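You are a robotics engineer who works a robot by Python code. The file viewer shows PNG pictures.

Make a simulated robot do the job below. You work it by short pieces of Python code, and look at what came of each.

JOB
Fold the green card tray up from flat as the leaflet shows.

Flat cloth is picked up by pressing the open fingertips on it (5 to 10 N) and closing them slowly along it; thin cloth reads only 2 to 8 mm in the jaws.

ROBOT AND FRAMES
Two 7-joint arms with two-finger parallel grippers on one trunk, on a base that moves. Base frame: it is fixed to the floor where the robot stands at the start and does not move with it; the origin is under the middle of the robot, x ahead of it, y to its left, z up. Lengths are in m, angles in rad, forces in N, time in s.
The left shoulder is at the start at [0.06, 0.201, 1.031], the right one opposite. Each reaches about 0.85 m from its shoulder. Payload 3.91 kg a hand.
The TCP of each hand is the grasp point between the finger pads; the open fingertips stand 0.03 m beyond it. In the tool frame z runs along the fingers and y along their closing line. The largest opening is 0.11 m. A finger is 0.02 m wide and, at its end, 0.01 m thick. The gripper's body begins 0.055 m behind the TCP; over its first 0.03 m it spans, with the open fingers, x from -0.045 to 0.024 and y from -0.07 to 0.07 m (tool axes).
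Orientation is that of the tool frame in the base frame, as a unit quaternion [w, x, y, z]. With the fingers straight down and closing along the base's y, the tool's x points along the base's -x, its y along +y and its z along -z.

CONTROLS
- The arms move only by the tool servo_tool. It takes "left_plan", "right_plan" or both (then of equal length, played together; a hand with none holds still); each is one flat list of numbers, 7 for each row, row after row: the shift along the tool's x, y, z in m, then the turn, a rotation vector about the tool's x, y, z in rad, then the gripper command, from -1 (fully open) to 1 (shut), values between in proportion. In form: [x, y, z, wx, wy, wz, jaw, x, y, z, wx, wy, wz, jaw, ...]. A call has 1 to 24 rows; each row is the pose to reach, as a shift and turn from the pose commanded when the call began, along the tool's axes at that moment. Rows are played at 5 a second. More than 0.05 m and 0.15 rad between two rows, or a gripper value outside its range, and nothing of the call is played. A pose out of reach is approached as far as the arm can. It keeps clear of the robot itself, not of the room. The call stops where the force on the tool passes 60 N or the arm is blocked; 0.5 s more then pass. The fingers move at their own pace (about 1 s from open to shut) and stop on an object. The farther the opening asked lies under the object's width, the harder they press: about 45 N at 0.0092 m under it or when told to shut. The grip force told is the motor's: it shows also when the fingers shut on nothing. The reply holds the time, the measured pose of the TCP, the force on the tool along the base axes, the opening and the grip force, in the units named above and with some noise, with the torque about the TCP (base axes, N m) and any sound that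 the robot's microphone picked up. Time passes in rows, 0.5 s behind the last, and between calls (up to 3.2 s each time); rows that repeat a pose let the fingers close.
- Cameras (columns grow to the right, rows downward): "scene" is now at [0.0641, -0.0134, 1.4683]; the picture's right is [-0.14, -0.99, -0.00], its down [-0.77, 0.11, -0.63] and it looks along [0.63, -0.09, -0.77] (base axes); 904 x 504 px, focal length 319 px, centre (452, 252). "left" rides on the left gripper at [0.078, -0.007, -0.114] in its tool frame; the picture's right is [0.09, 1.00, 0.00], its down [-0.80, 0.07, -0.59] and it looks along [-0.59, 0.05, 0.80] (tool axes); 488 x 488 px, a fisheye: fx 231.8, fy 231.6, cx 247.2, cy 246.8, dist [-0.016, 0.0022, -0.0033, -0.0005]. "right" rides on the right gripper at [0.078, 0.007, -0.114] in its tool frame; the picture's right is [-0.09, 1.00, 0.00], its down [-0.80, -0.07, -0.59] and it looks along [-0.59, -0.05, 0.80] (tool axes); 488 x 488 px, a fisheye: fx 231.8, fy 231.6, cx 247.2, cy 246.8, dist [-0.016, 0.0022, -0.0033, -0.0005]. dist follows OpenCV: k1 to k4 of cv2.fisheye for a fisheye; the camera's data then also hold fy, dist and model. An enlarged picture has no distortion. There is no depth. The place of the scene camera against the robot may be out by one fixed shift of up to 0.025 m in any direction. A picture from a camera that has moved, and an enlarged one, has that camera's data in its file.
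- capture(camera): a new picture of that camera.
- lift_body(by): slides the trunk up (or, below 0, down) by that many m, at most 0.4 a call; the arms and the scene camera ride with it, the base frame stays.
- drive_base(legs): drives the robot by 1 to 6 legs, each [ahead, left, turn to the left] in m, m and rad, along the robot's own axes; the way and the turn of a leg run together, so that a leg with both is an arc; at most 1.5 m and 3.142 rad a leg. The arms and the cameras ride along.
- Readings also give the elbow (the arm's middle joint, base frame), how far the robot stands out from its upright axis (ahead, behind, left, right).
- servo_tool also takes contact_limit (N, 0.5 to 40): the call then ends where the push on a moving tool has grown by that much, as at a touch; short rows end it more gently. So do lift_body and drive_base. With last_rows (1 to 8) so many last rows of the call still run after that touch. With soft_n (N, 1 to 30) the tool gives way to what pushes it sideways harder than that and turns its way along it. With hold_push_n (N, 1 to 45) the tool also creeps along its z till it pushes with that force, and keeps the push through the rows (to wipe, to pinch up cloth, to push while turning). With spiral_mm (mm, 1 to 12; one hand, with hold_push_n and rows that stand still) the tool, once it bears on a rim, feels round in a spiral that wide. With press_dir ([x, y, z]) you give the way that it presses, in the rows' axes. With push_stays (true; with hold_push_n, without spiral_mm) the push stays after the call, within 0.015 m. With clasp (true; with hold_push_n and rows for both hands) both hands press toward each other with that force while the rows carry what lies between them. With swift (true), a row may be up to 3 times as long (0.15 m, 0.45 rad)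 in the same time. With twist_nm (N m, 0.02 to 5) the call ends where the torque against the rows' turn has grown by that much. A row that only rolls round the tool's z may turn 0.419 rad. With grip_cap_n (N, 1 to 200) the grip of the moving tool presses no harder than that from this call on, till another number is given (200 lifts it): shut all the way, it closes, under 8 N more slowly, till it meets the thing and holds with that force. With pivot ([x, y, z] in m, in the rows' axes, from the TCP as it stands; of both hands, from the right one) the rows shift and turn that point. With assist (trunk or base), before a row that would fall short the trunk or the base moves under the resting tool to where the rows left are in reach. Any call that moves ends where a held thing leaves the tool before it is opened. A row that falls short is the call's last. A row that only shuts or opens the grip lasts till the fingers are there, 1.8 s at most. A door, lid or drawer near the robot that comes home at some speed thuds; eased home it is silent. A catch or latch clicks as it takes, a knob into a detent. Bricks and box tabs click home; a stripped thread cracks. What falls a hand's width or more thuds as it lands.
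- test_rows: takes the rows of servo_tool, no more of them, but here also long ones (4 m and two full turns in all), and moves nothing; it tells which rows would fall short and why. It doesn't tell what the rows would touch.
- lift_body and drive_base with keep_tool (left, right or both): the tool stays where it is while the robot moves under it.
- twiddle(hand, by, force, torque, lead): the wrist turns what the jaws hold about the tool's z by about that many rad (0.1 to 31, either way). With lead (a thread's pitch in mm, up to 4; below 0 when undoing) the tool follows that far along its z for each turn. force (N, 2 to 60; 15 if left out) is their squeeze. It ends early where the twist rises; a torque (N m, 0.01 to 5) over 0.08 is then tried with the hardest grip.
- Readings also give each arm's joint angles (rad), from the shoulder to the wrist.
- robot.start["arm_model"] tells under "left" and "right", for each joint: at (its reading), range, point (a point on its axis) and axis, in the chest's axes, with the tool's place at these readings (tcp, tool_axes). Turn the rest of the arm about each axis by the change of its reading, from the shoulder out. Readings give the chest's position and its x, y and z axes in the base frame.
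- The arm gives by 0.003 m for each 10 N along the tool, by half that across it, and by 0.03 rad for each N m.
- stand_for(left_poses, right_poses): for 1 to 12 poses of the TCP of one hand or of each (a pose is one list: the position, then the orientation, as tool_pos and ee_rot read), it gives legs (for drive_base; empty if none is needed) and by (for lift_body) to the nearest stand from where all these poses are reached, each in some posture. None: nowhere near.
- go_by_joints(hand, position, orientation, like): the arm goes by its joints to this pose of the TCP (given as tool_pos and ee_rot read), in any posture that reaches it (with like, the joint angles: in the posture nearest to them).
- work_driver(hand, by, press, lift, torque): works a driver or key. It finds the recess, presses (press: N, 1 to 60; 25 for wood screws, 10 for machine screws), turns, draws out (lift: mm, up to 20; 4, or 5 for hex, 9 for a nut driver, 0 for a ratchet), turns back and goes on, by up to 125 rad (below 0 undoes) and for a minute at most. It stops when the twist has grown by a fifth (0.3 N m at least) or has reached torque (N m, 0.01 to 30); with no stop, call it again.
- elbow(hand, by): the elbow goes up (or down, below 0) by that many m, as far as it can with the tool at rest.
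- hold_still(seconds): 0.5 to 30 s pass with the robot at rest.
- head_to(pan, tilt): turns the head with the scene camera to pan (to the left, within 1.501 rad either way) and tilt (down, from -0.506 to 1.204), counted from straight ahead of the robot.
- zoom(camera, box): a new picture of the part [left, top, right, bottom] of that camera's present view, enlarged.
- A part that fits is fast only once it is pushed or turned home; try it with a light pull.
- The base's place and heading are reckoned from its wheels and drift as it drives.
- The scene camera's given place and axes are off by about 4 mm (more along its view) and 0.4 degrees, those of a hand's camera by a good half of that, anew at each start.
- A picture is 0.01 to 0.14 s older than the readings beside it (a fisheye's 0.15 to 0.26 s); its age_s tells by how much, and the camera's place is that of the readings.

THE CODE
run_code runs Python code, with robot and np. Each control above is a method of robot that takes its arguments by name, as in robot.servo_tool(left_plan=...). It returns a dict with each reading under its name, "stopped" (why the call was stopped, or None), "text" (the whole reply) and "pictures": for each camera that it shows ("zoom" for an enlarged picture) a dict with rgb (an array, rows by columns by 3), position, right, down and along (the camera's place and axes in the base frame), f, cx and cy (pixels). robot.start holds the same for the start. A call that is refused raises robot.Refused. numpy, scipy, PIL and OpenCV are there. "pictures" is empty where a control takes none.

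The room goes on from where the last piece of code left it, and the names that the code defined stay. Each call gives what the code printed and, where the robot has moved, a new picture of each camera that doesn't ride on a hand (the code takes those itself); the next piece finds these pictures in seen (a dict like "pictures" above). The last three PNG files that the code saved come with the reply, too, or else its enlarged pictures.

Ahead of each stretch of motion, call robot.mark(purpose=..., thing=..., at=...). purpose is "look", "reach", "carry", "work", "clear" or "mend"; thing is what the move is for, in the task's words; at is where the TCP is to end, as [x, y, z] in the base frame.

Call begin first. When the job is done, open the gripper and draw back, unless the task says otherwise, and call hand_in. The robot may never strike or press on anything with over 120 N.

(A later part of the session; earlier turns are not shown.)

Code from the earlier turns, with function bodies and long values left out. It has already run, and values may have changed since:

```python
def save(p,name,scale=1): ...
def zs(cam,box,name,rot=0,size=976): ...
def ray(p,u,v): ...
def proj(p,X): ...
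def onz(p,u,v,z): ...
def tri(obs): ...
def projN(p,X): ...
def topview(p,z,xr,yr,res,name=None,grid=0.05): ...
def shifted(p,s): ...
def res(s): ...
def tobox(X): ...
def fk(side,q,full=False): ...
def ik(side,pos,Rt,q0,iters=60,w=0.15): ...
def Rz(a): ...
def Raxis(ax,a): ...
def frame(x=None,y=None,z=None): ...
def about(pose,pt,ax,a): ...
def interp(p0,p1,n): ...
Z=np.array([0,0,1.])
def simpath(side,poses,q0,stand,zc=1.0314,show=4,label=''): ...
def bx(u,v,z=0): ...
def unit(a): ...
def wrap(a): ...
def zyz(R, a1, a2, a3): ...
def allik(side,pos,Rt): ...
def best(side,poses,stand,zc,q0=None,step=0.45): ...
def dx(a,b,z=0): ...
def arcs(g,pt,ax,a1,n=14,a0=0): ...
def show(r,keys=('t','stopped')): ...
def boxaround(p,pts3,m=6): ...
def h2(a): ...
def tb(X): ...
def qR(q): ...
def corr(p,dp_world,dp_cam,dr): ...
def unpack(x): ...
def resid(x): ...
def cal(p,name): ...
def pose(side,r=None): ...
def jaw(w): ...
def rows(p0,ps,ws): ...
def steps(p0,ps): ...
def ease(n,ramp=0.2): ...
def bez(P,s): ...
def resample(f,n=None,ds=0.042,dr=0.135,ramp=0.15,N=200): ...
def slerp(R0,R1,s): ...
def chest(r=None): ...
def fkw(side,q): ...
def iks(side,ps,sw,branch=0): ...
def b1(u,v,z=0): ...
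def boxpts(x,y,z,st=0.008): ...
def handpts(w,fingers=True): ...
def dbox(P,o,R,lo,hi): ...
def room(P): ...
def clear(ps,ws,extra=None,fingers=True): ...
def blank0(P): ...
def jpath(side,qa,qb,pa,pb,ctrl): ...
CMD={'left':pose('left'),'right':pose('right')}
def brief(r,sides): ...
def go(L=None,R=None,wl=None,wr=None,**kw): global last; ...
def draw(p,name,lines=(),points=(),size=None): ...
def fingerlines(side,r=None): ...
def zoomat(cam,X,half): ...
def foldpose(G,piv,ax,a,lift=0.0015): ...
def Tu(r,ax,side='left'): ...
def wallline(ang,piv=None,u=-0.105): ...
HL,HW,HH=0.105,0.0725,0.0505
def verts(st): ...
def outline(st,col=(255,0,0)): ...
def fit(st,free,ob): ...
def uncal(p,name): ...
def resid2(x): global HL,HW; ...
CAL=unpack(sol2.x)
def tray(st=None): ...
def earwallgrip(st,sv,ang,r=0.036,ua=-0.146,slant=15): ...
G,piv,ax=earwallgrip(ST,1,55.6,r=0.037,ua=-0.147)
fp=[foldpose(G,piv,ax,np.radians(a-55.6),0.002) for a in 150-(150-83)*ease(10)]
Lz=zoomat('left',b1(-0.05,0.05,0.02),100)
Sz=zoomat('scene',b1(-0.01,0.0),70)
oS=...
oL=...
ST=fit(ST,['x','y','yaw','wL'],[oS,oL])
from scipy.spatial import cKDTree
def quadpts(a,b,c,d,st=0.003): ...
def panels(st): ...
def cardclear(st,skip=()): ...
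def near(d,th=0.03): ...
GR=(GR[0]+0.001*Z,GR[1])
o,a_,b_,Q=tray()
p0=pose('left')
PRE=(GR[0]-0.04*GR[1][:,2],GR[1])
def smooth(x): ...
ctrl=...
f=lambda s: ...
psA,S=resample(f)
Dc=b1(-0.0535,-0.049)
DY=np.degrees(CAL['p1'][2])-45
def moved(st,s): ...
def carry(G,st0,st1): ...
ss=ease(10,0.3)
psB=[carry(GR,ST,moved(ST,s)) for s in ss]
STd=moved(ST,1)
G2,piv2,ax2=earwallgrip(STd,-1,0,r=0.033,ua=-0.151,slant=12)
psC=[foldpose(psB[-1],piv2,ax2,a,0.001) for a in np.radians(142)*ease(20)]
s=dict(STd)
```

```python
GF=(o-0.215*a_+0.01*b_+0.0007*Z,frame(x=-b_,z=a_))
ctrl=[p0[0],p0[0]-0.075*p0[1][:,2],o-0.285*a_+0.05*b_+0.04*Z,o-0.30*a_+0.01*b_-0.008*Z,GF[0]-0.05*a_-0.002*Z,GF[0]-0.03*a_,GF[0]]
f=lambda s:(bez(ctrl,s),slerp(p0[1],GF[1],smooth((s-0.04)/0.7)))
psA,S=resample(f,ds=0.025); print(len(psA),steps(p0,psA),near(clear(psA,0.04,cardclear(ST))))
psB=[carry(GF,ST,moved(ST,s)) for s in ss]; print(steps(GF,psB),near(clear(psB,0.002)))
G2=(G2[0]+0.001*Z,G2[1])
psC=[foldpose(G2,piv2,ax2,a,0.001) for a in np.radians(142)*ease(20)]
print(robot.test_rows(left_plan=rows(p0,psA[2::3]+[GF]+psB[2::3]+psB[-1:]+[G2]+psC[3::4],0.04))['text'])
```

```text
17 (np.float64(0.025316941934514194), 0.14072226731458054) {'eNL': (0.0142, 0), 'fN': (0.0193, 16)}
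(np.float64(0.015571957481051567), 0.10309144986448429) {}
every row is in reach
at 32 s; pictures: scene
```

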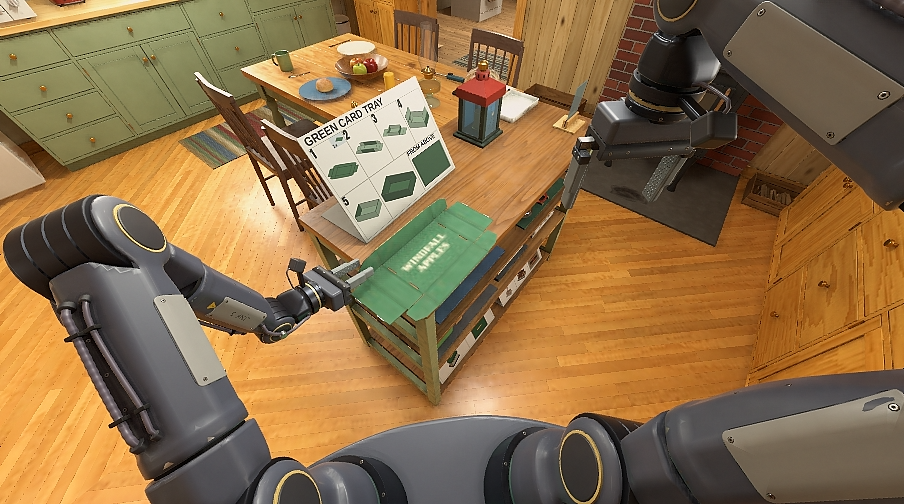

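```python
GF=(o-0.207*a_+0.01*b_+0.0007*Z,frame(x=-b_,z=a_)); ctrl[-1]=GF[0]
psA,S=resample(f,ds=0.025); print(len(psA),near(clear(psA,0.04,cardclear(ST))))
robot.mark(purpose='reach',thing='end flap of the tray blank',at=[float(x) for x in GF[0]])
r=go(L=psA+[GF]*2,wl=[0.04]*len(psA)+[0,0])
if r['left_width']>0.004: r=go(L=[GF],wl=0)
assert r['stopped'] is None and 0.0002<r['left_width']<0.004
psB=[carry(GF,ST,moved(ST,s)) for s in ease(12,0.3)]
robot.mark(purpose='carry',thing='tray blank, across the table corner',at=[float(x) for x in psB[-1][0]])
r=go(L=psB,wl=0)
Sz=zoomat('scene',Dc,70); draw(Sz,'z2.png',outline(STd)+fingerlines('left'))
```

```text
18 {'eNL': (0.0141, 0), 'nN': (0.0284, 17), 'fN': (0.0193, 17)}
t 38.2 stopped: None
  left pos [ 0.3581 -0.1851  0.8826] err(mm) [ 0.6 -1.   1.2] rot err 0.005 F [-0.1, 0.8, 0.2] T [0.05, -0.03, -0.05] w 0.0010 grip 45.2 q [0.346, 1.22, -0.223, 2.021, 1.953, 1.557, -1.826] 
  >> left joints allow a turn about the tool's z of: [1.396, -4.887]
t 40.9 stopped: None
  left pos [ 0.3302 -0.0856  0.8797] err(mm) [ 0.1  0.4 -1.7] rot err 0.011 F [-0.4, -0.6, 2.0] T [0.06, -0.11, 0.0] w 0.0010 grip 45.2 q [0.361, 1.375, -0.326, 1.014, 1.222, 1.819, -0.997] 
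  >> left joints allow a turn about the tool's z of: [2.094, -4.014]
at 41 s; pictures: scene, z2.png
```

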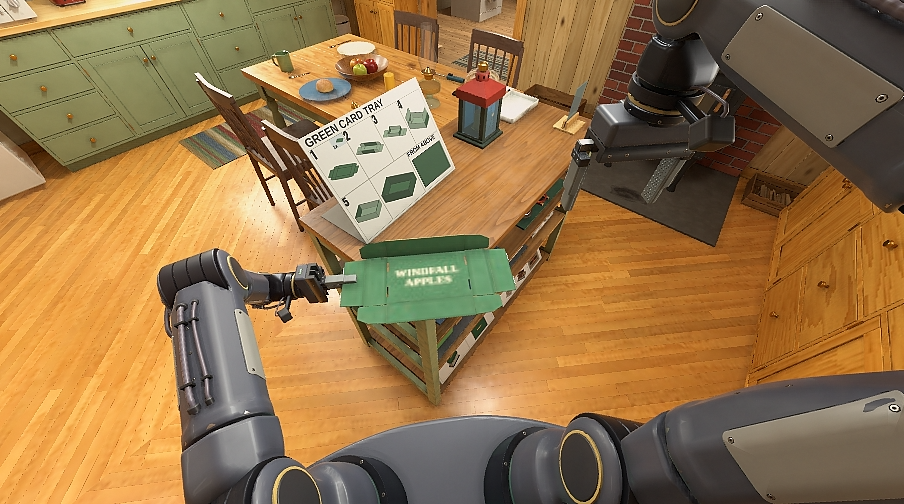

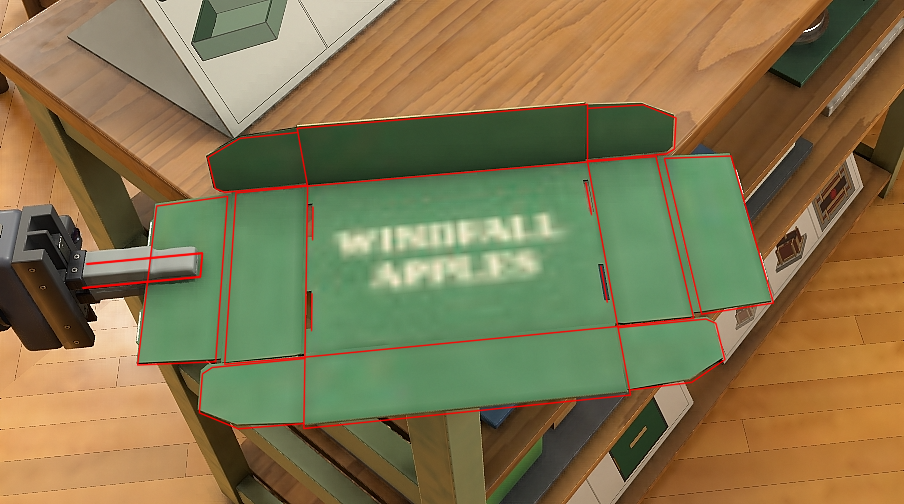

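```python
ST=fit(STd,['x','y','yaw'],[(Sz,dict(bNL=(307,184),bNR=(304,355),bFL=(589,160),bFR=(617,324),fFR=(772,300),fFL=(731,153),fNR=(140,360),fNL=(156,204),wFL=(587,102)))])
G2,piv2,ax2=earwallgrip(ST,-1,0,r=0.033,ua=-0.147,slant=12); G2=(G2[0]+0.0018*Z,G2[1]); piv2=piv2+0.0018*Z
p0=CMD['left']; o,a_,b_,Q=tray()
f=lambda s:(bez([p0[0],p0[0]-0.06*b_+0.002*Z,G2[0]-0.025*a_,G2[0]],s),slerp(p0[1],G2[1],s))
psA,S=resample(f,ds=0.024,ramp=0.3); print(len(psA),near(clear(psA,0.03,cardclear(ST))))
robot.mark(purpose='reach',thing='ear of the near long wall',at=[float(x) for x in G2[0]])
r=go(L=[p0]+psA+[G2],wl=[0.03]*(1+len(psA))+[0])
if r['left_width']>0.004: r=go(L=[G2],wl=0)
Sz=zoomat('scene',o-0.12*a_-0.07*b_,30); draw(Sz,'z2.png',outline(ST,(0,0,255))+fingerlines('left'))
```

```text
{'x': 0.5179, 'y': -0.1742, 'yaw': -22.9507} rms mm 0.67 [ 0.5 -0.3  0.6 -0.6 -1.3 -0.4  0.3 -0.3  0.6  0.2 -0.3  0.6 -1.4  1.2
  0.8 -0.5  0.2 -0. ]
7 {'eNR': (0.013, 4), 'nN': (0.0187, 4), 'fN': (0.013, 3)}
t 45.1 stopped: None
  left pos [ 0.3101 -0.2079  0.8816] err(mm) [-2.   0.1 -0.9] rot err 0.006 F [0.1, -0.3, 0.1] T [-0.02, 0.01, -0.04] w 0.0004 grip 45.0 q [0.389, 1.176, -0.342, 1.714, 1.265, 1.613, -1.478] 
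  >> left joints allow a turn about the tool's z of: [1.571, -4.538]
at 45 s; pictures: scene, z2.png
```

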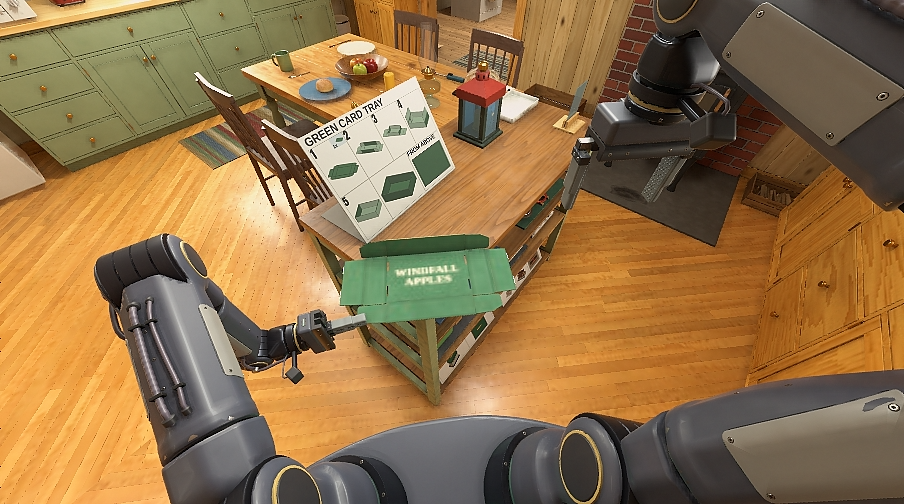

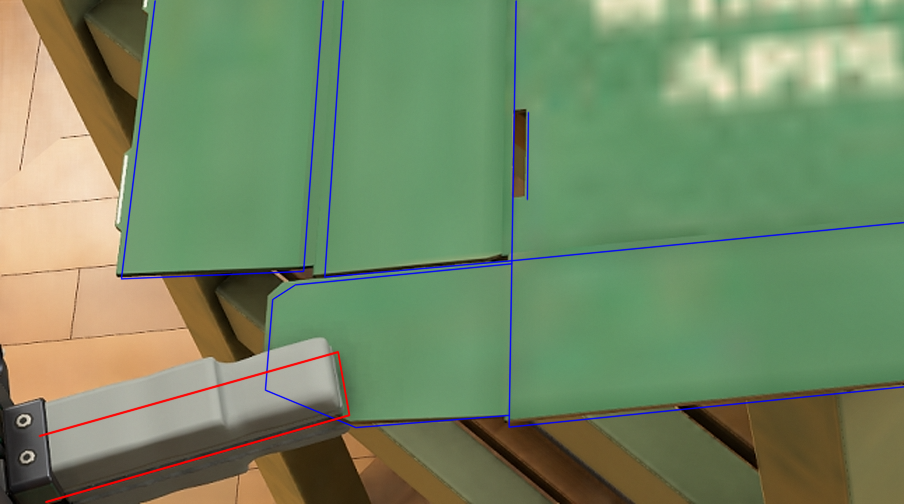

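```python
piv2=piv2+0.001*b_
psC=[foldpose(G2,piv2,ax2,a,0.0015) for a in np.radians(142)*ease(20)]
robot.mark(purpose='work',thing='fold the near long wall up and past upright against spring-back',at=[float(x) for x in psC[-1][0]])
r=go(L=psC+psC[-1:],wl=0,contact_limit=8)
s=dict(ST); s['wR']=142
Sz=zoomat('scene',o,65); draw(Sz,'z1.png',outline(s))
if r['stopped'] is None:
    fp=[foldpose(G2,piv2,ax2,np.radians(a),0.0015) for a in 142-(142-76)*ease(10)]
    robot.mark(purpose='work',thing='ease the near long wall back and let go',at=[float(x) for x in fp[-1][0]])
    r=go(L=fp+[fp[-1]],wl=[0]*10+[0.035])
    s['wR']=75; Sz=zoomat('scene',o,65); draw(Sz,'z2.png',outline(s))
    Lz=zoomat('left',o-0.05*a_-0.04*b_+0.02*Z,100); draw(Lz,'z3.png',outline(s)+fingerlines('left'))
```

```text
t 50.1 stopped: None
  left pos [ 0.3389 -0.1419  0.9092] err(mm) [-1.3 -0.2  0.4] rot err 0.013 F [-0.2, -1.6, 3.1] T [0.29, -0.13, -0.03] w 0.0004 grip 44.9 q [0.194, 1.218, -0.431, 1.274, 1.101, 1.78, 1.368] 
  >> left joints allow a turn about the tool's z of: [5.585, -1.571]
t 53.0 stopped: None
  left pos [ 0.3238 -0.18    0.9218] err(mm) [-0.2 -0.1 -1.2] rot err 0.006 F [-0.1, -0.2, -0.6] T [-0.02, 0.0, 0.02] w 0.0345 grip 0.0 q [0.288, 0.993, -0.309, 1.665, 1.098, 1.471, 0.093] 
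  >> left joints allow a turn about the tool's z of: [4.538, -2.967]
at 53 s; pictures: scene, z1.png, z2.png, z3.png
```

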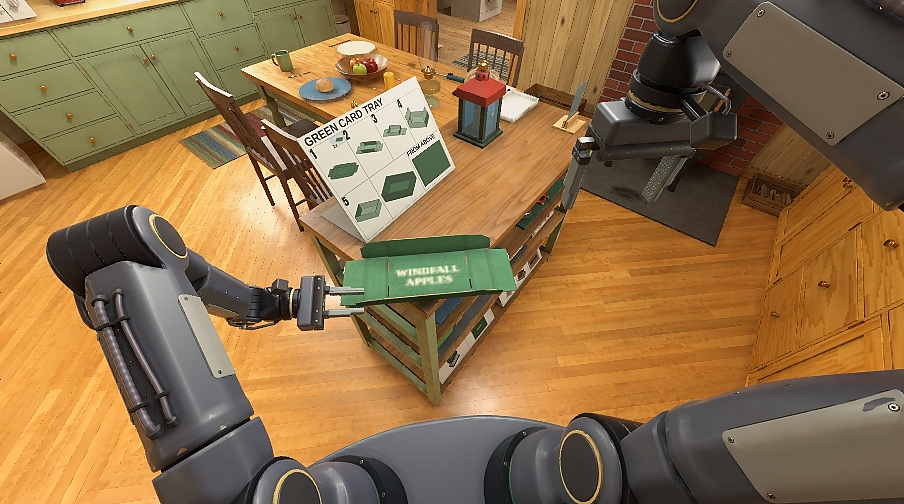

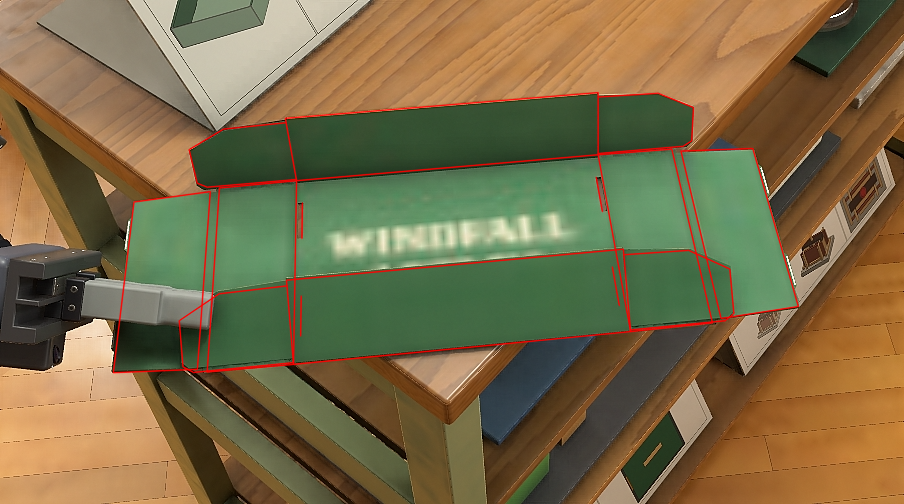

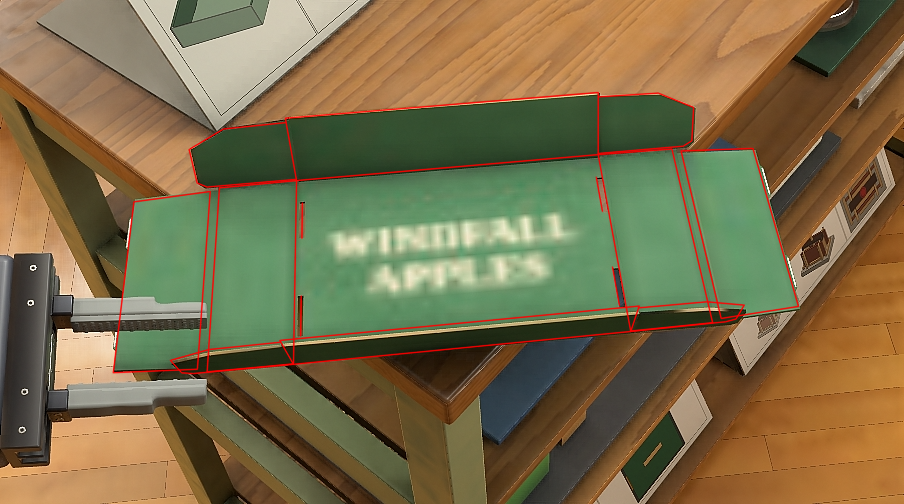

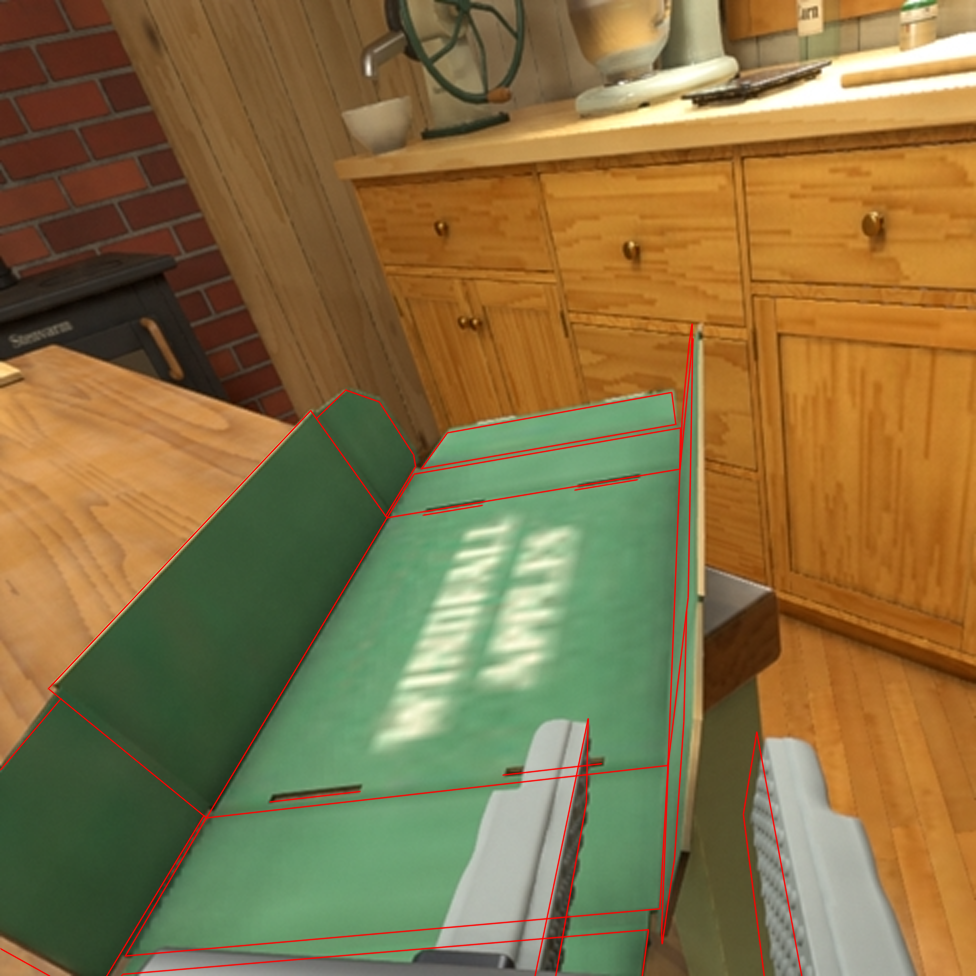

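```python
ST['wR']=73
ST=fit(ST,['x','y','yaw','wL','wR'],[(Sz,dict(bNL=(297,180),bFL=(599,155),fFR=(798,308),fFL=(754,149),fNR=(115,371),fNL=(135,199),wFL=(597,94),wNL=(287,119),wNR=(283,344),wFR=(639,311))),(Lz,dict(bNL=(208,815),bFL=(388,514),wNL=(54,687),wNR=(702,596),wFR=(700,335),sNL0=(271,798),sNR0=(604,762),sFR0=(640,477)))])
def earaxis(st,su,sv):
    o,a,b,Q=tray(st); t=np.radians(st['w'+('L' if sv>0 else 'R')]); er=sv*b*np.cos(t)+Z*np.sin(t); nr=-sv*b*np.sin(t)+Z*np.cos(t)
    return o+su*HL*a+sv*HW*b,er,unit(np.cross(su*a,nr))
def eargrip(st,su,sv,xs,r=0.034,y=0.026):
    o,a,b,Q=tray(st); c,er,ax=earaxis(st,su,sv)
    return (c+su*a*r+er*(y+0.03),frame(x=xs*a,z=-er)),c,ax
def handgap(pl,pr,wl=0.002,wr=0.002): return cKDTree(handpts(wl)@pl[1].T+pl[0]).query(handpts(wr)@pr[1].T+pr[0])[0].min()
o,a_,b_,Q=tray()
GL,cL,axL=eargrip(ST,-1,-1,1); GRr,cR,axR=eargrip(ST,1,1,1)
pl0=pose('left'); pr0=pose('right'); CMD['left']=pl0; CMD['right']=pr0
tip=lambda P:P[0]+0.03*P[1][:,2]
def fL(s):
    R=slerp(pl0[1],GL[1],s); return (tip(pl0)+(tip(GL)-tip(pl0))*s-0.03*R[:,2],R)
def fR(s): return (bez([pr0[0],0.5*(pr0[0]+GRr[0])+0.05*Z,GRr[0]-0.14*GRr[1][:,2],GRr[0]-0.05*GRr[1][:,2],GRr[0]],s),slerp(pr0[1],GRr[1],smooth(s/0.85)))
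psR,S=resample(fR,ds=0.04,ramp=0.2); psL,_=resample(fL,n=len(psR))
print(len(psR),steps(pl0,psL),steps(pr0,psR),near(clear(psL,0.035,cardclear(ST))),near(clear(psR,0.035,cardclear(ST)),0.06))
an=np.radians(140)*ease(20)
fl=[about(GL,cL,axL,x) for x in an]; fr=[about(GRr,cR,axR,x) for x in an]
print('gap',min(handgap(x,y) for x,y in zip(psL[::3]+fl,psR[::3]+fr)),near(clear(fl,0.002,cardclear(ST,['eNR','eFL']))),near(clear(fr,0.002,cardclear(ST,['eNR','eFL']))))
GL2,cL2,axL2=eargrip(ST,-1,1,-1); GR2,cR2,axR2=eargrip(ST,1,-1,-1)
fl2=[about(GL2,cL2,axL2,x) for x in an]; fr2=[about(GR2,cR2,axR2,x) for x in an]
print('pair2 gap',min(handgap(x,y) for x,y in zip(fl2,fr2)),near(clear([GL2]+fl2,0.03),0.06))
print(robot.test_rows(left_plan=rows(pl0,psL[3::4]+[GL]+fl[3::4]+[fl[10],GL2]+fl2[3::4],0.03),right_plan=rows(pr0,psR[3::4]+[GRr]+fr[3::4]+[fr[10],GR2]+fr2[3::4],0.03))['text'])
```

```text
{'x': 0.5184, 'y': -0.175, 'yaw': -23.1303, 'wL': 76.4747, 'wR': 72.2011} rms mm 0.66 [ 0.4  0.1  0.2 -0.   0.8 -0.4  0.1  0.1 -0.8  0.5 -0.   1.4  1.8 -0.3
 -0.4 -0.3 -1.5  0.2  0.8 -0.1 -0.   0.   0.3  1.  -0.2 -0.6 -0.7  0.2
  0.2  1.4 -0.   0.4 -0.5 -0.1 -0.4  0.6]
17 (np.float64(0.0032817035165271873), 0.09018622275720235) (np.float64(0.04042390254034432), 0.1364353700750411) {'wR': (0.0292, 16), 'eNR': (0.0132, 0), 'nN': (0.0287, 5), 'fN': (0.0288, 0)} {'table': (0.0208, 16), 'base': (0.0379, 16), 'wL': (0.0292, 16), 'eFL': (0.0173, 15), 'nF': (0.0294, 16), 'fF': (0.0305, 16)}
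gap 0.0756595480172972 {'base': (0.027, 19), 'wR': (0.0046, 19), 'nN': (0.0261, 0), 'fN': (0.027, 2)} {'table': (0.025, 0), 'base': (0.027, 19), 'wL': (0.0046, 19), 'nF': (0.0261, 3), 'fF': (0.027, 2)}
pair2 gap 0.07565954801729723 {'table': (0.0214, 0), 'leaf': (0.0179, 1)}
every row is in reach
at 53 s; pictures: scene
```

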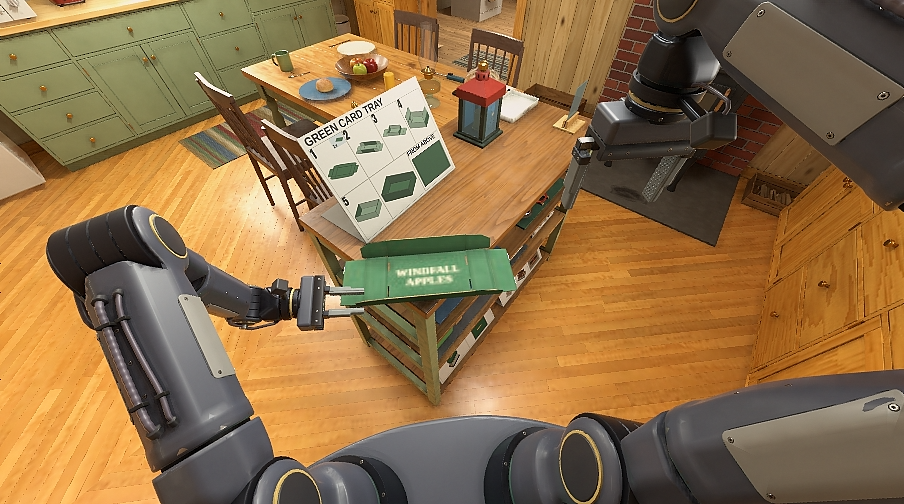

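```python
robot.mark(purpose='reach',thing='corner ears of the tray (near left and far right)',at=[float(x) for x in GRr[0]])
r=go(L=psL,R=psR,wl=0.035,wr=[0.11]*3+[0.035]*(len(psR)-3),grip_cap_n=200)
Sz=zoomat('scene',o,65); draw(Sz,'z1.png',outline(ST,(0,0,255))+fingerlines('left')+fingerlines('right'))
Lz=zoomat('left',tip(pose('left')),70); draw(Lz,'z2.png',outline(ST,(0,0,255))+fingerlines('left'))
Rz_=zoomat('right',tip(pose('right')),70); draw(Rz_,'z3.png',outline(ST,(0,0,255))+fingerlines('right'))
```

```text
t 57.6 stopped: None
  left pos [ 0.3565 -0.205   0.936 ] err(mm) [ 0.1 -2.2  2. ] rot err 0.002 F [-0.7, -0.1, -0.3] T [-0.03, 0.0, 0.01] w 0.0345 grip 0.1 q [-0.963, 0.852, -0.935, 2.121, 0.911, 0.305, 0.942]
  right pos [ 0.6793 -0.1528  0.9361] err(mm) [ 0.4 -1.9  0.9] rot err 0.005 F [1.0, 0.2, -0.2] T [-0.03, 0.02, 0.02] w 0.0354 grip 0.0 q [0.103, 1.197, 0.522, 0.859, -0.77, 1.531, -1.136] 
  >> left joints allow a turn about the tool's z of: [5.76, -2.443] | right joints allow a turn about the tool's z of: [4.538, -1.92]
at 58 s; pictures: scene, z1.png, z2.png, z3.png
```

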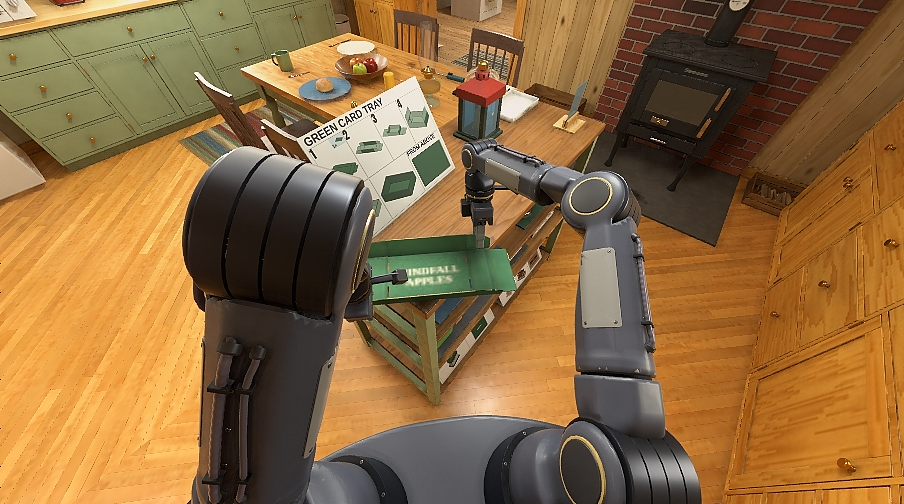

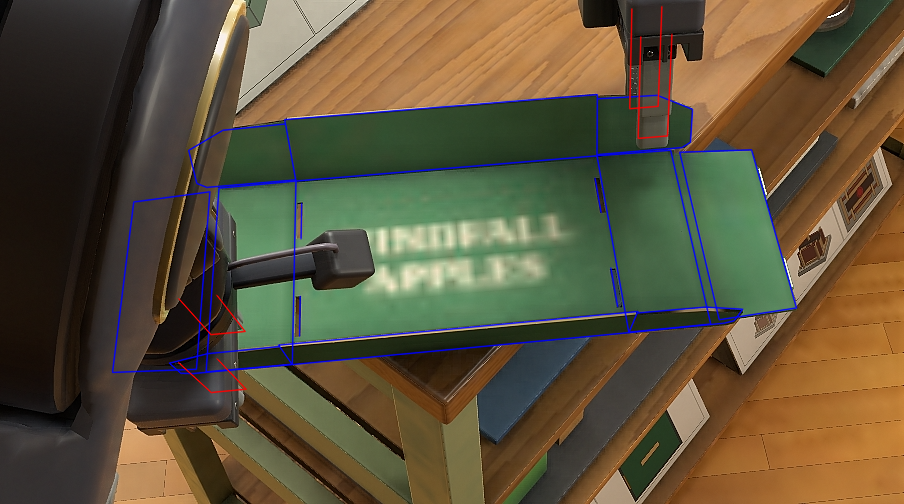

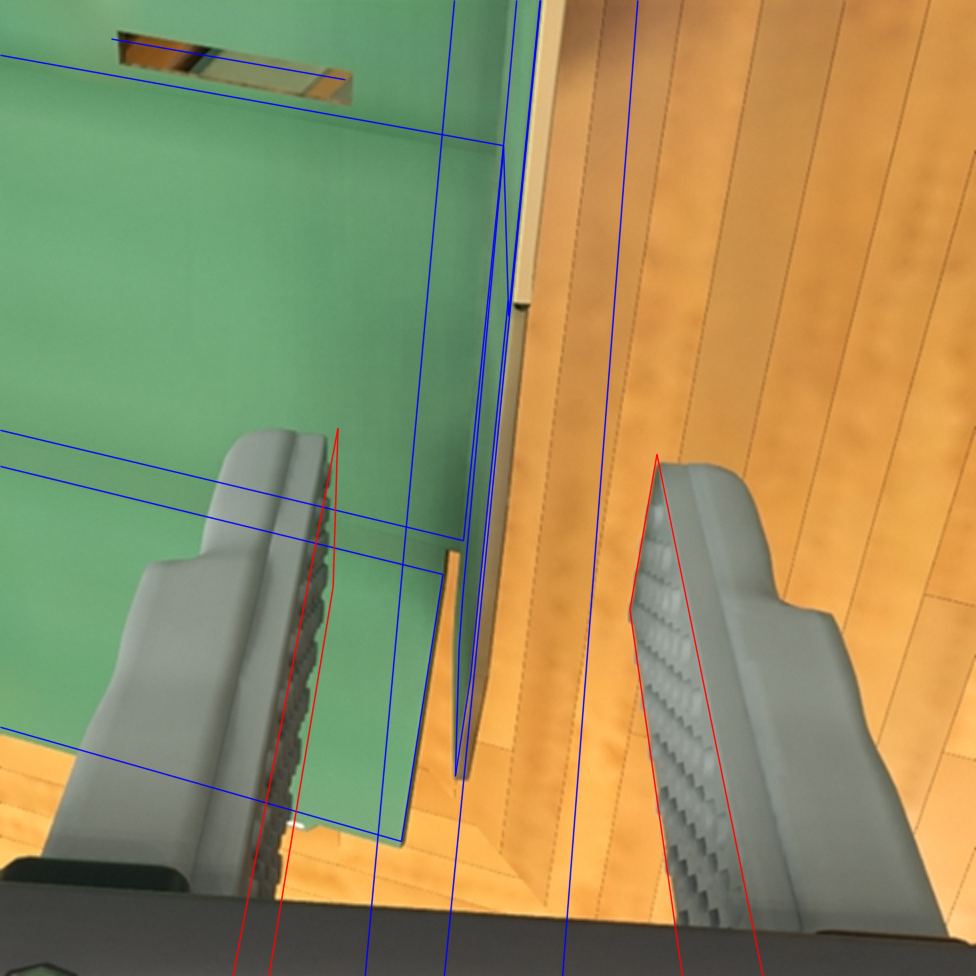

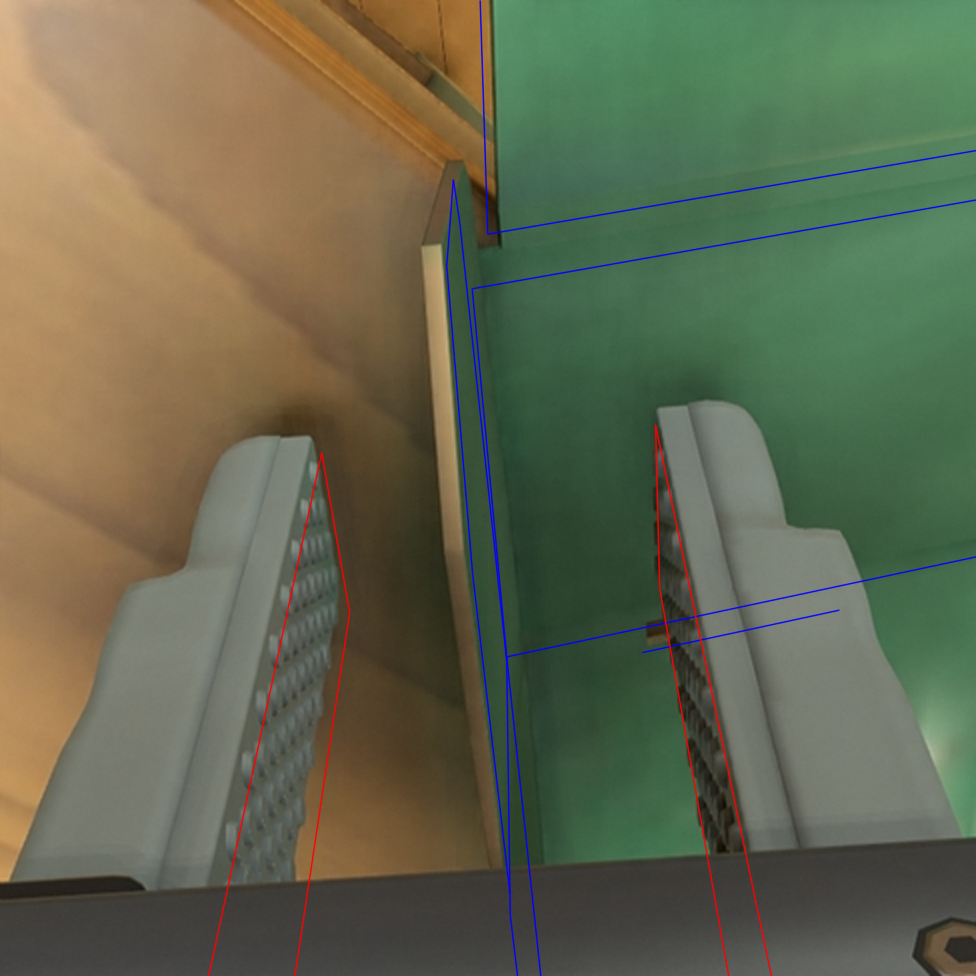

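```python
OFF={'left':np.array([0,0.0015,-0.0015]),'right':np.array([0,0.0025,-0.0005])}
def offs(ps,side): return [(p+OFF[side],R) for p,R in ps]
robot.mark(purpose='work',thing='fold the near left and far right ears in',at=[float(x) for x in fr[-1][0]])
r=go(L=offs([GL]*2,'left'),R=offs([GRr]*2,'right'),wl=0.0008,wr=0.0008)
if max(r['left_width'],r['right_width'])>0.004: r=go(L=offs([GL],'left'),R=offs([GRr],'right'))
r=go(L=offs(fl+fl[-1:],'left'),R=offs(fr+fr[-1:],'right'),contact_limit=8)
s=dict(ST); s['eNR']=140; s['eFL']=140
Sz=zoomat('scene',o,65); draw(Sz,'z1.png',outline(s,(0,0,255)))
Lz=zoomat('left',tip(pose('left')),90); draw(Lz,'z2.png',outline(s,(0,0,255))+fingerlines('left'))
Rz_=zoomat('right',tip(pose('right')),90); draw(Rz_,'z3.png',outline(s,(0,0,255))+fingerlines('right'))
```

```text
t 58.4 stopped: None
  left pos [ 0.3562 -0.2033  0.9338] err(mm) [-0.2 -2.   1.3] rot err 0.003 F [2.3, 0.9, 1.1] T [0.11, 0.05, 0.06] w 0.0005 grip 45.2 q [-0.955, 0.855, -0.929, 2.115, 0.913, 0.302, 0.941]
  right pos [ 0.6782 -0.1498  0.9367] err(mm) [-0.7 -1.4  2. ] rot err 0.008 F [-2.1, 0.3, 1.4] T [-0.07, 0.03, 0.06] w 0.0008 grip 45.4 q [0.094, 1.208, 0.52, 0.836, -0.768, 1.543, -1.143] 
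  >> left joints allow a turn about the tool's z of: [5.934, -2.443] | right joints allow a turn about the tool's z of: [4.538, -1.92]
t 62.9 stopped: None
  left pos [ 0.4212 -0.2049  0.941 ] err(mm) [1.4 0.8 1.8] rot err 0.013 F [5.2, 0.8, 0.1] T [0.07, -0.19, -0.02] w 0.0005 grip 45.4 q [-0.829, 0.789, -0.581, 1.986, -0.108, 0.284, -0.428]
  right pos [ 0.6125 -0.1468  0.9407] err(mm) [-2.8 -2.4  0.9] rot err 0.012 F [-4.6, -1.5, 0.5] T [-0.11, 0.18, -0.01] w 0.0008 grip 45.2 q [-0.152, 1.154, 0.122, 0.916, -0.386, 1.417, 1.286] 
  >> left joints allow a turn about the tool's z of: [3.491, -4.538] | right joints allow a turn about the tool's z of: [1.92, -4.538]
at 63 s; pictures: scene, z1.png, z2.png, z3.png
```

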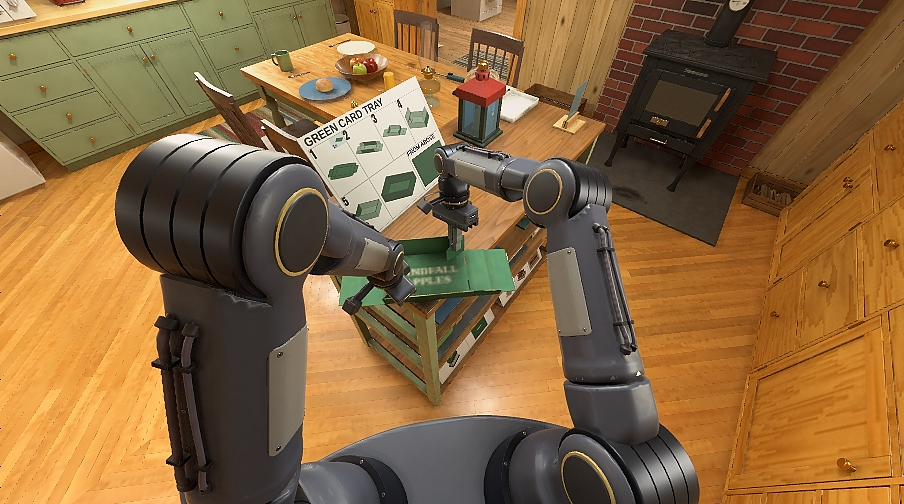

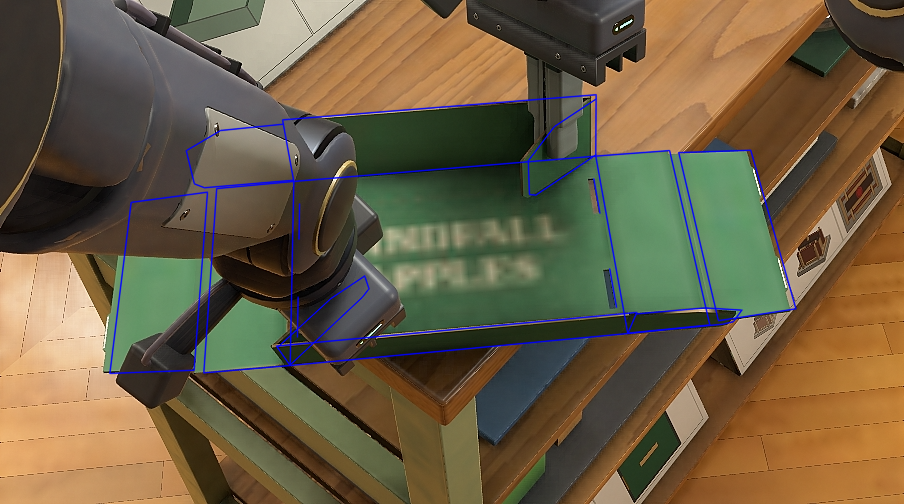

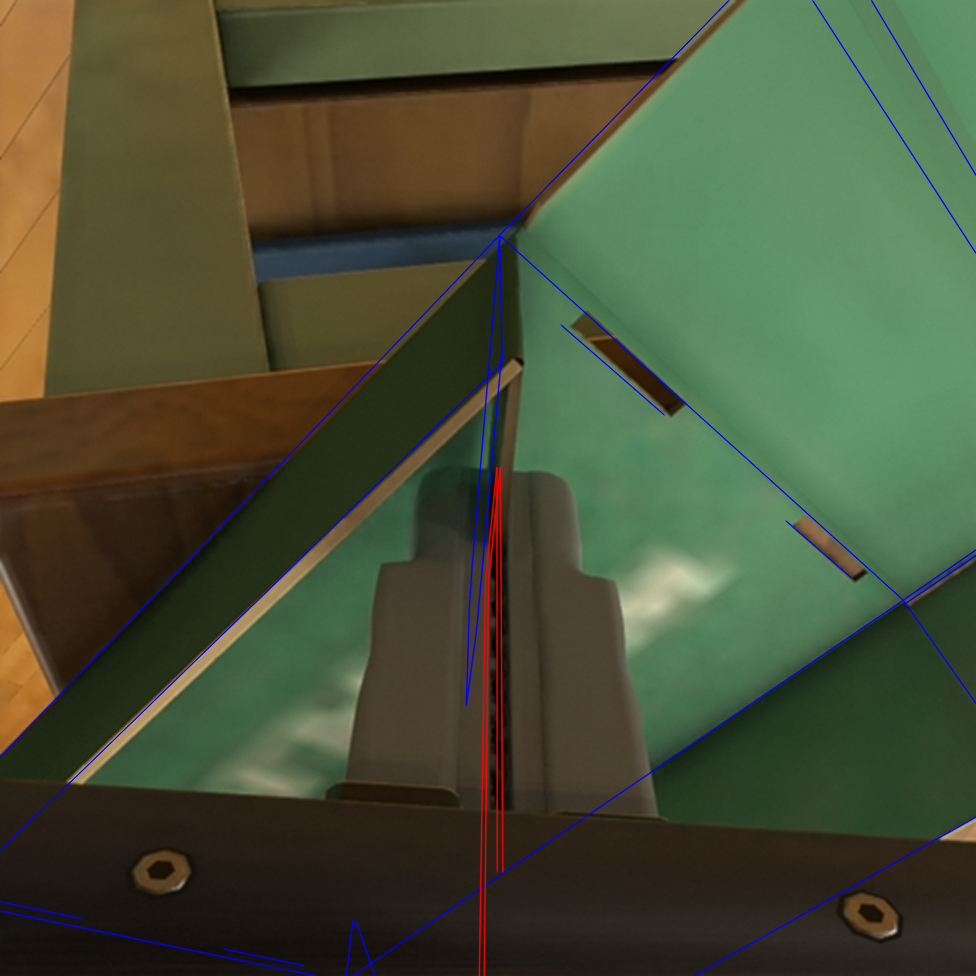

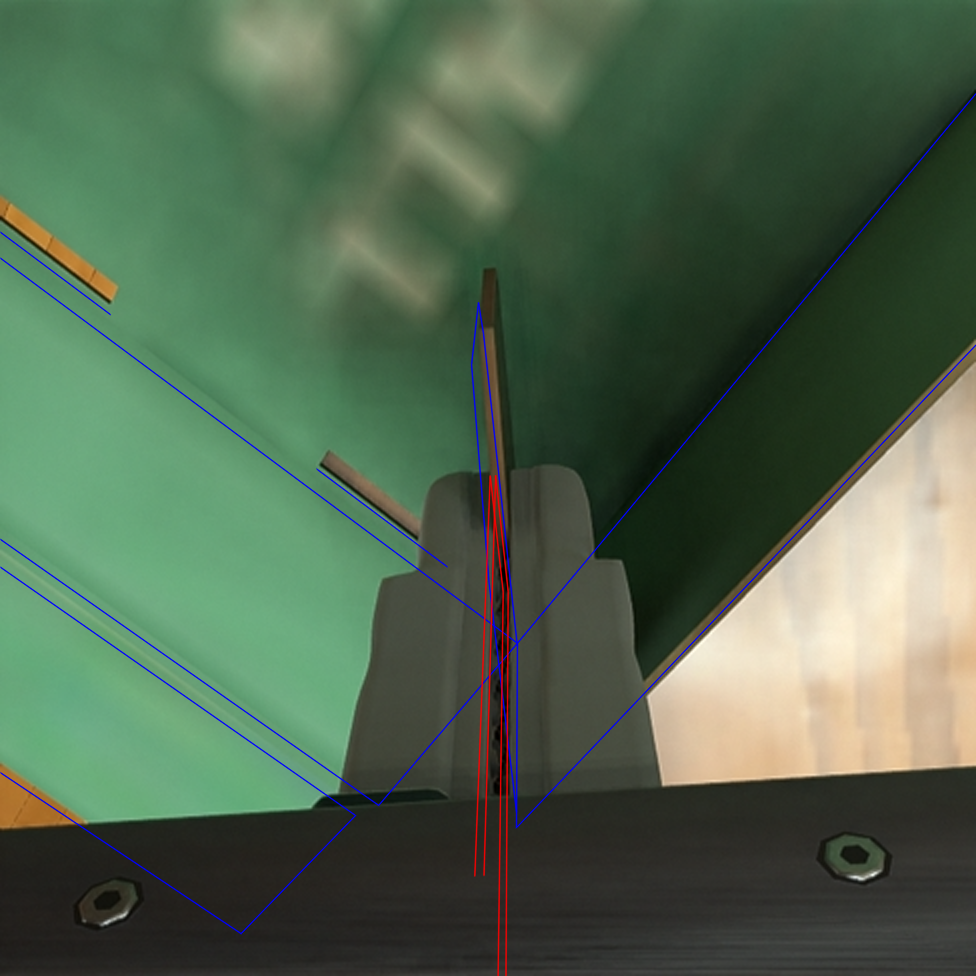

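```python
bk=np.radians(140-(140-76)*ease(10))
bl=[about(GL,cL,axL,x) for x in bk]; br=[about(GRr,cR,axR,x) for x in bk]
robot.mark(purpose='work',thing='ease the ears back and let go',at=[float(x) for x in br[-1][0]])
r=go(L=offs(bl+bl[-1:],'left'),R=offs(br+br[-1:],'right'),wl=[0.0008]*10+[0.03],wr=[0.0008]*10+[0.03])
s=dict(ST); s['eNR']=75; s['eFL']=75
Sz=zoomat('scene',o,65); draw(Sz,'z1.png',outline(s,(0,0,255)))
Lz=zoomat('left',tip(pose('left')),90); draw(Lz,'z2.png',outline(s,(0,0,255))+fingerlines('left'))
Rz_=zoomat('right',tip(pose('right')),90); draw(Rz_,'z3.png',outline(s,(0,0,255))+fingerlines('right'))
```

```text
t 65.6 stopped: None
  left pos [ 0.3922 -0.1827  0.9428] err(mm) [-0.2 -0.2  0.2] rot err 0.005 F [0.4, -0.2, 0.5] T [-0.03, 0.04, 0.01] w 0.0295 grip 0.1 q [-0.864, 0.819, -0.761, 1.986, 0.374, 0.307, 0.161]
  right pos [ 0.6419 -0.169   0.9443] err(mm) [-0.7 -1.2  1.9] rot err 0.005 F [-0.4, 0.3, 0.1] T [0.01, -0.01, 0.01] w 0.0297 grip 0.1 q [0.0, 1.094, 0.33, 1.025, -0.578, 1.419, 0.222] 
  >> left joints allow a turn about the tool's z of: [4.538, -3.491] | right joints allow a turn about the tool's z of: [3.316, -3.316]
at 66 s; pictures: scene, z1.png, z2.png, z3.png
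```

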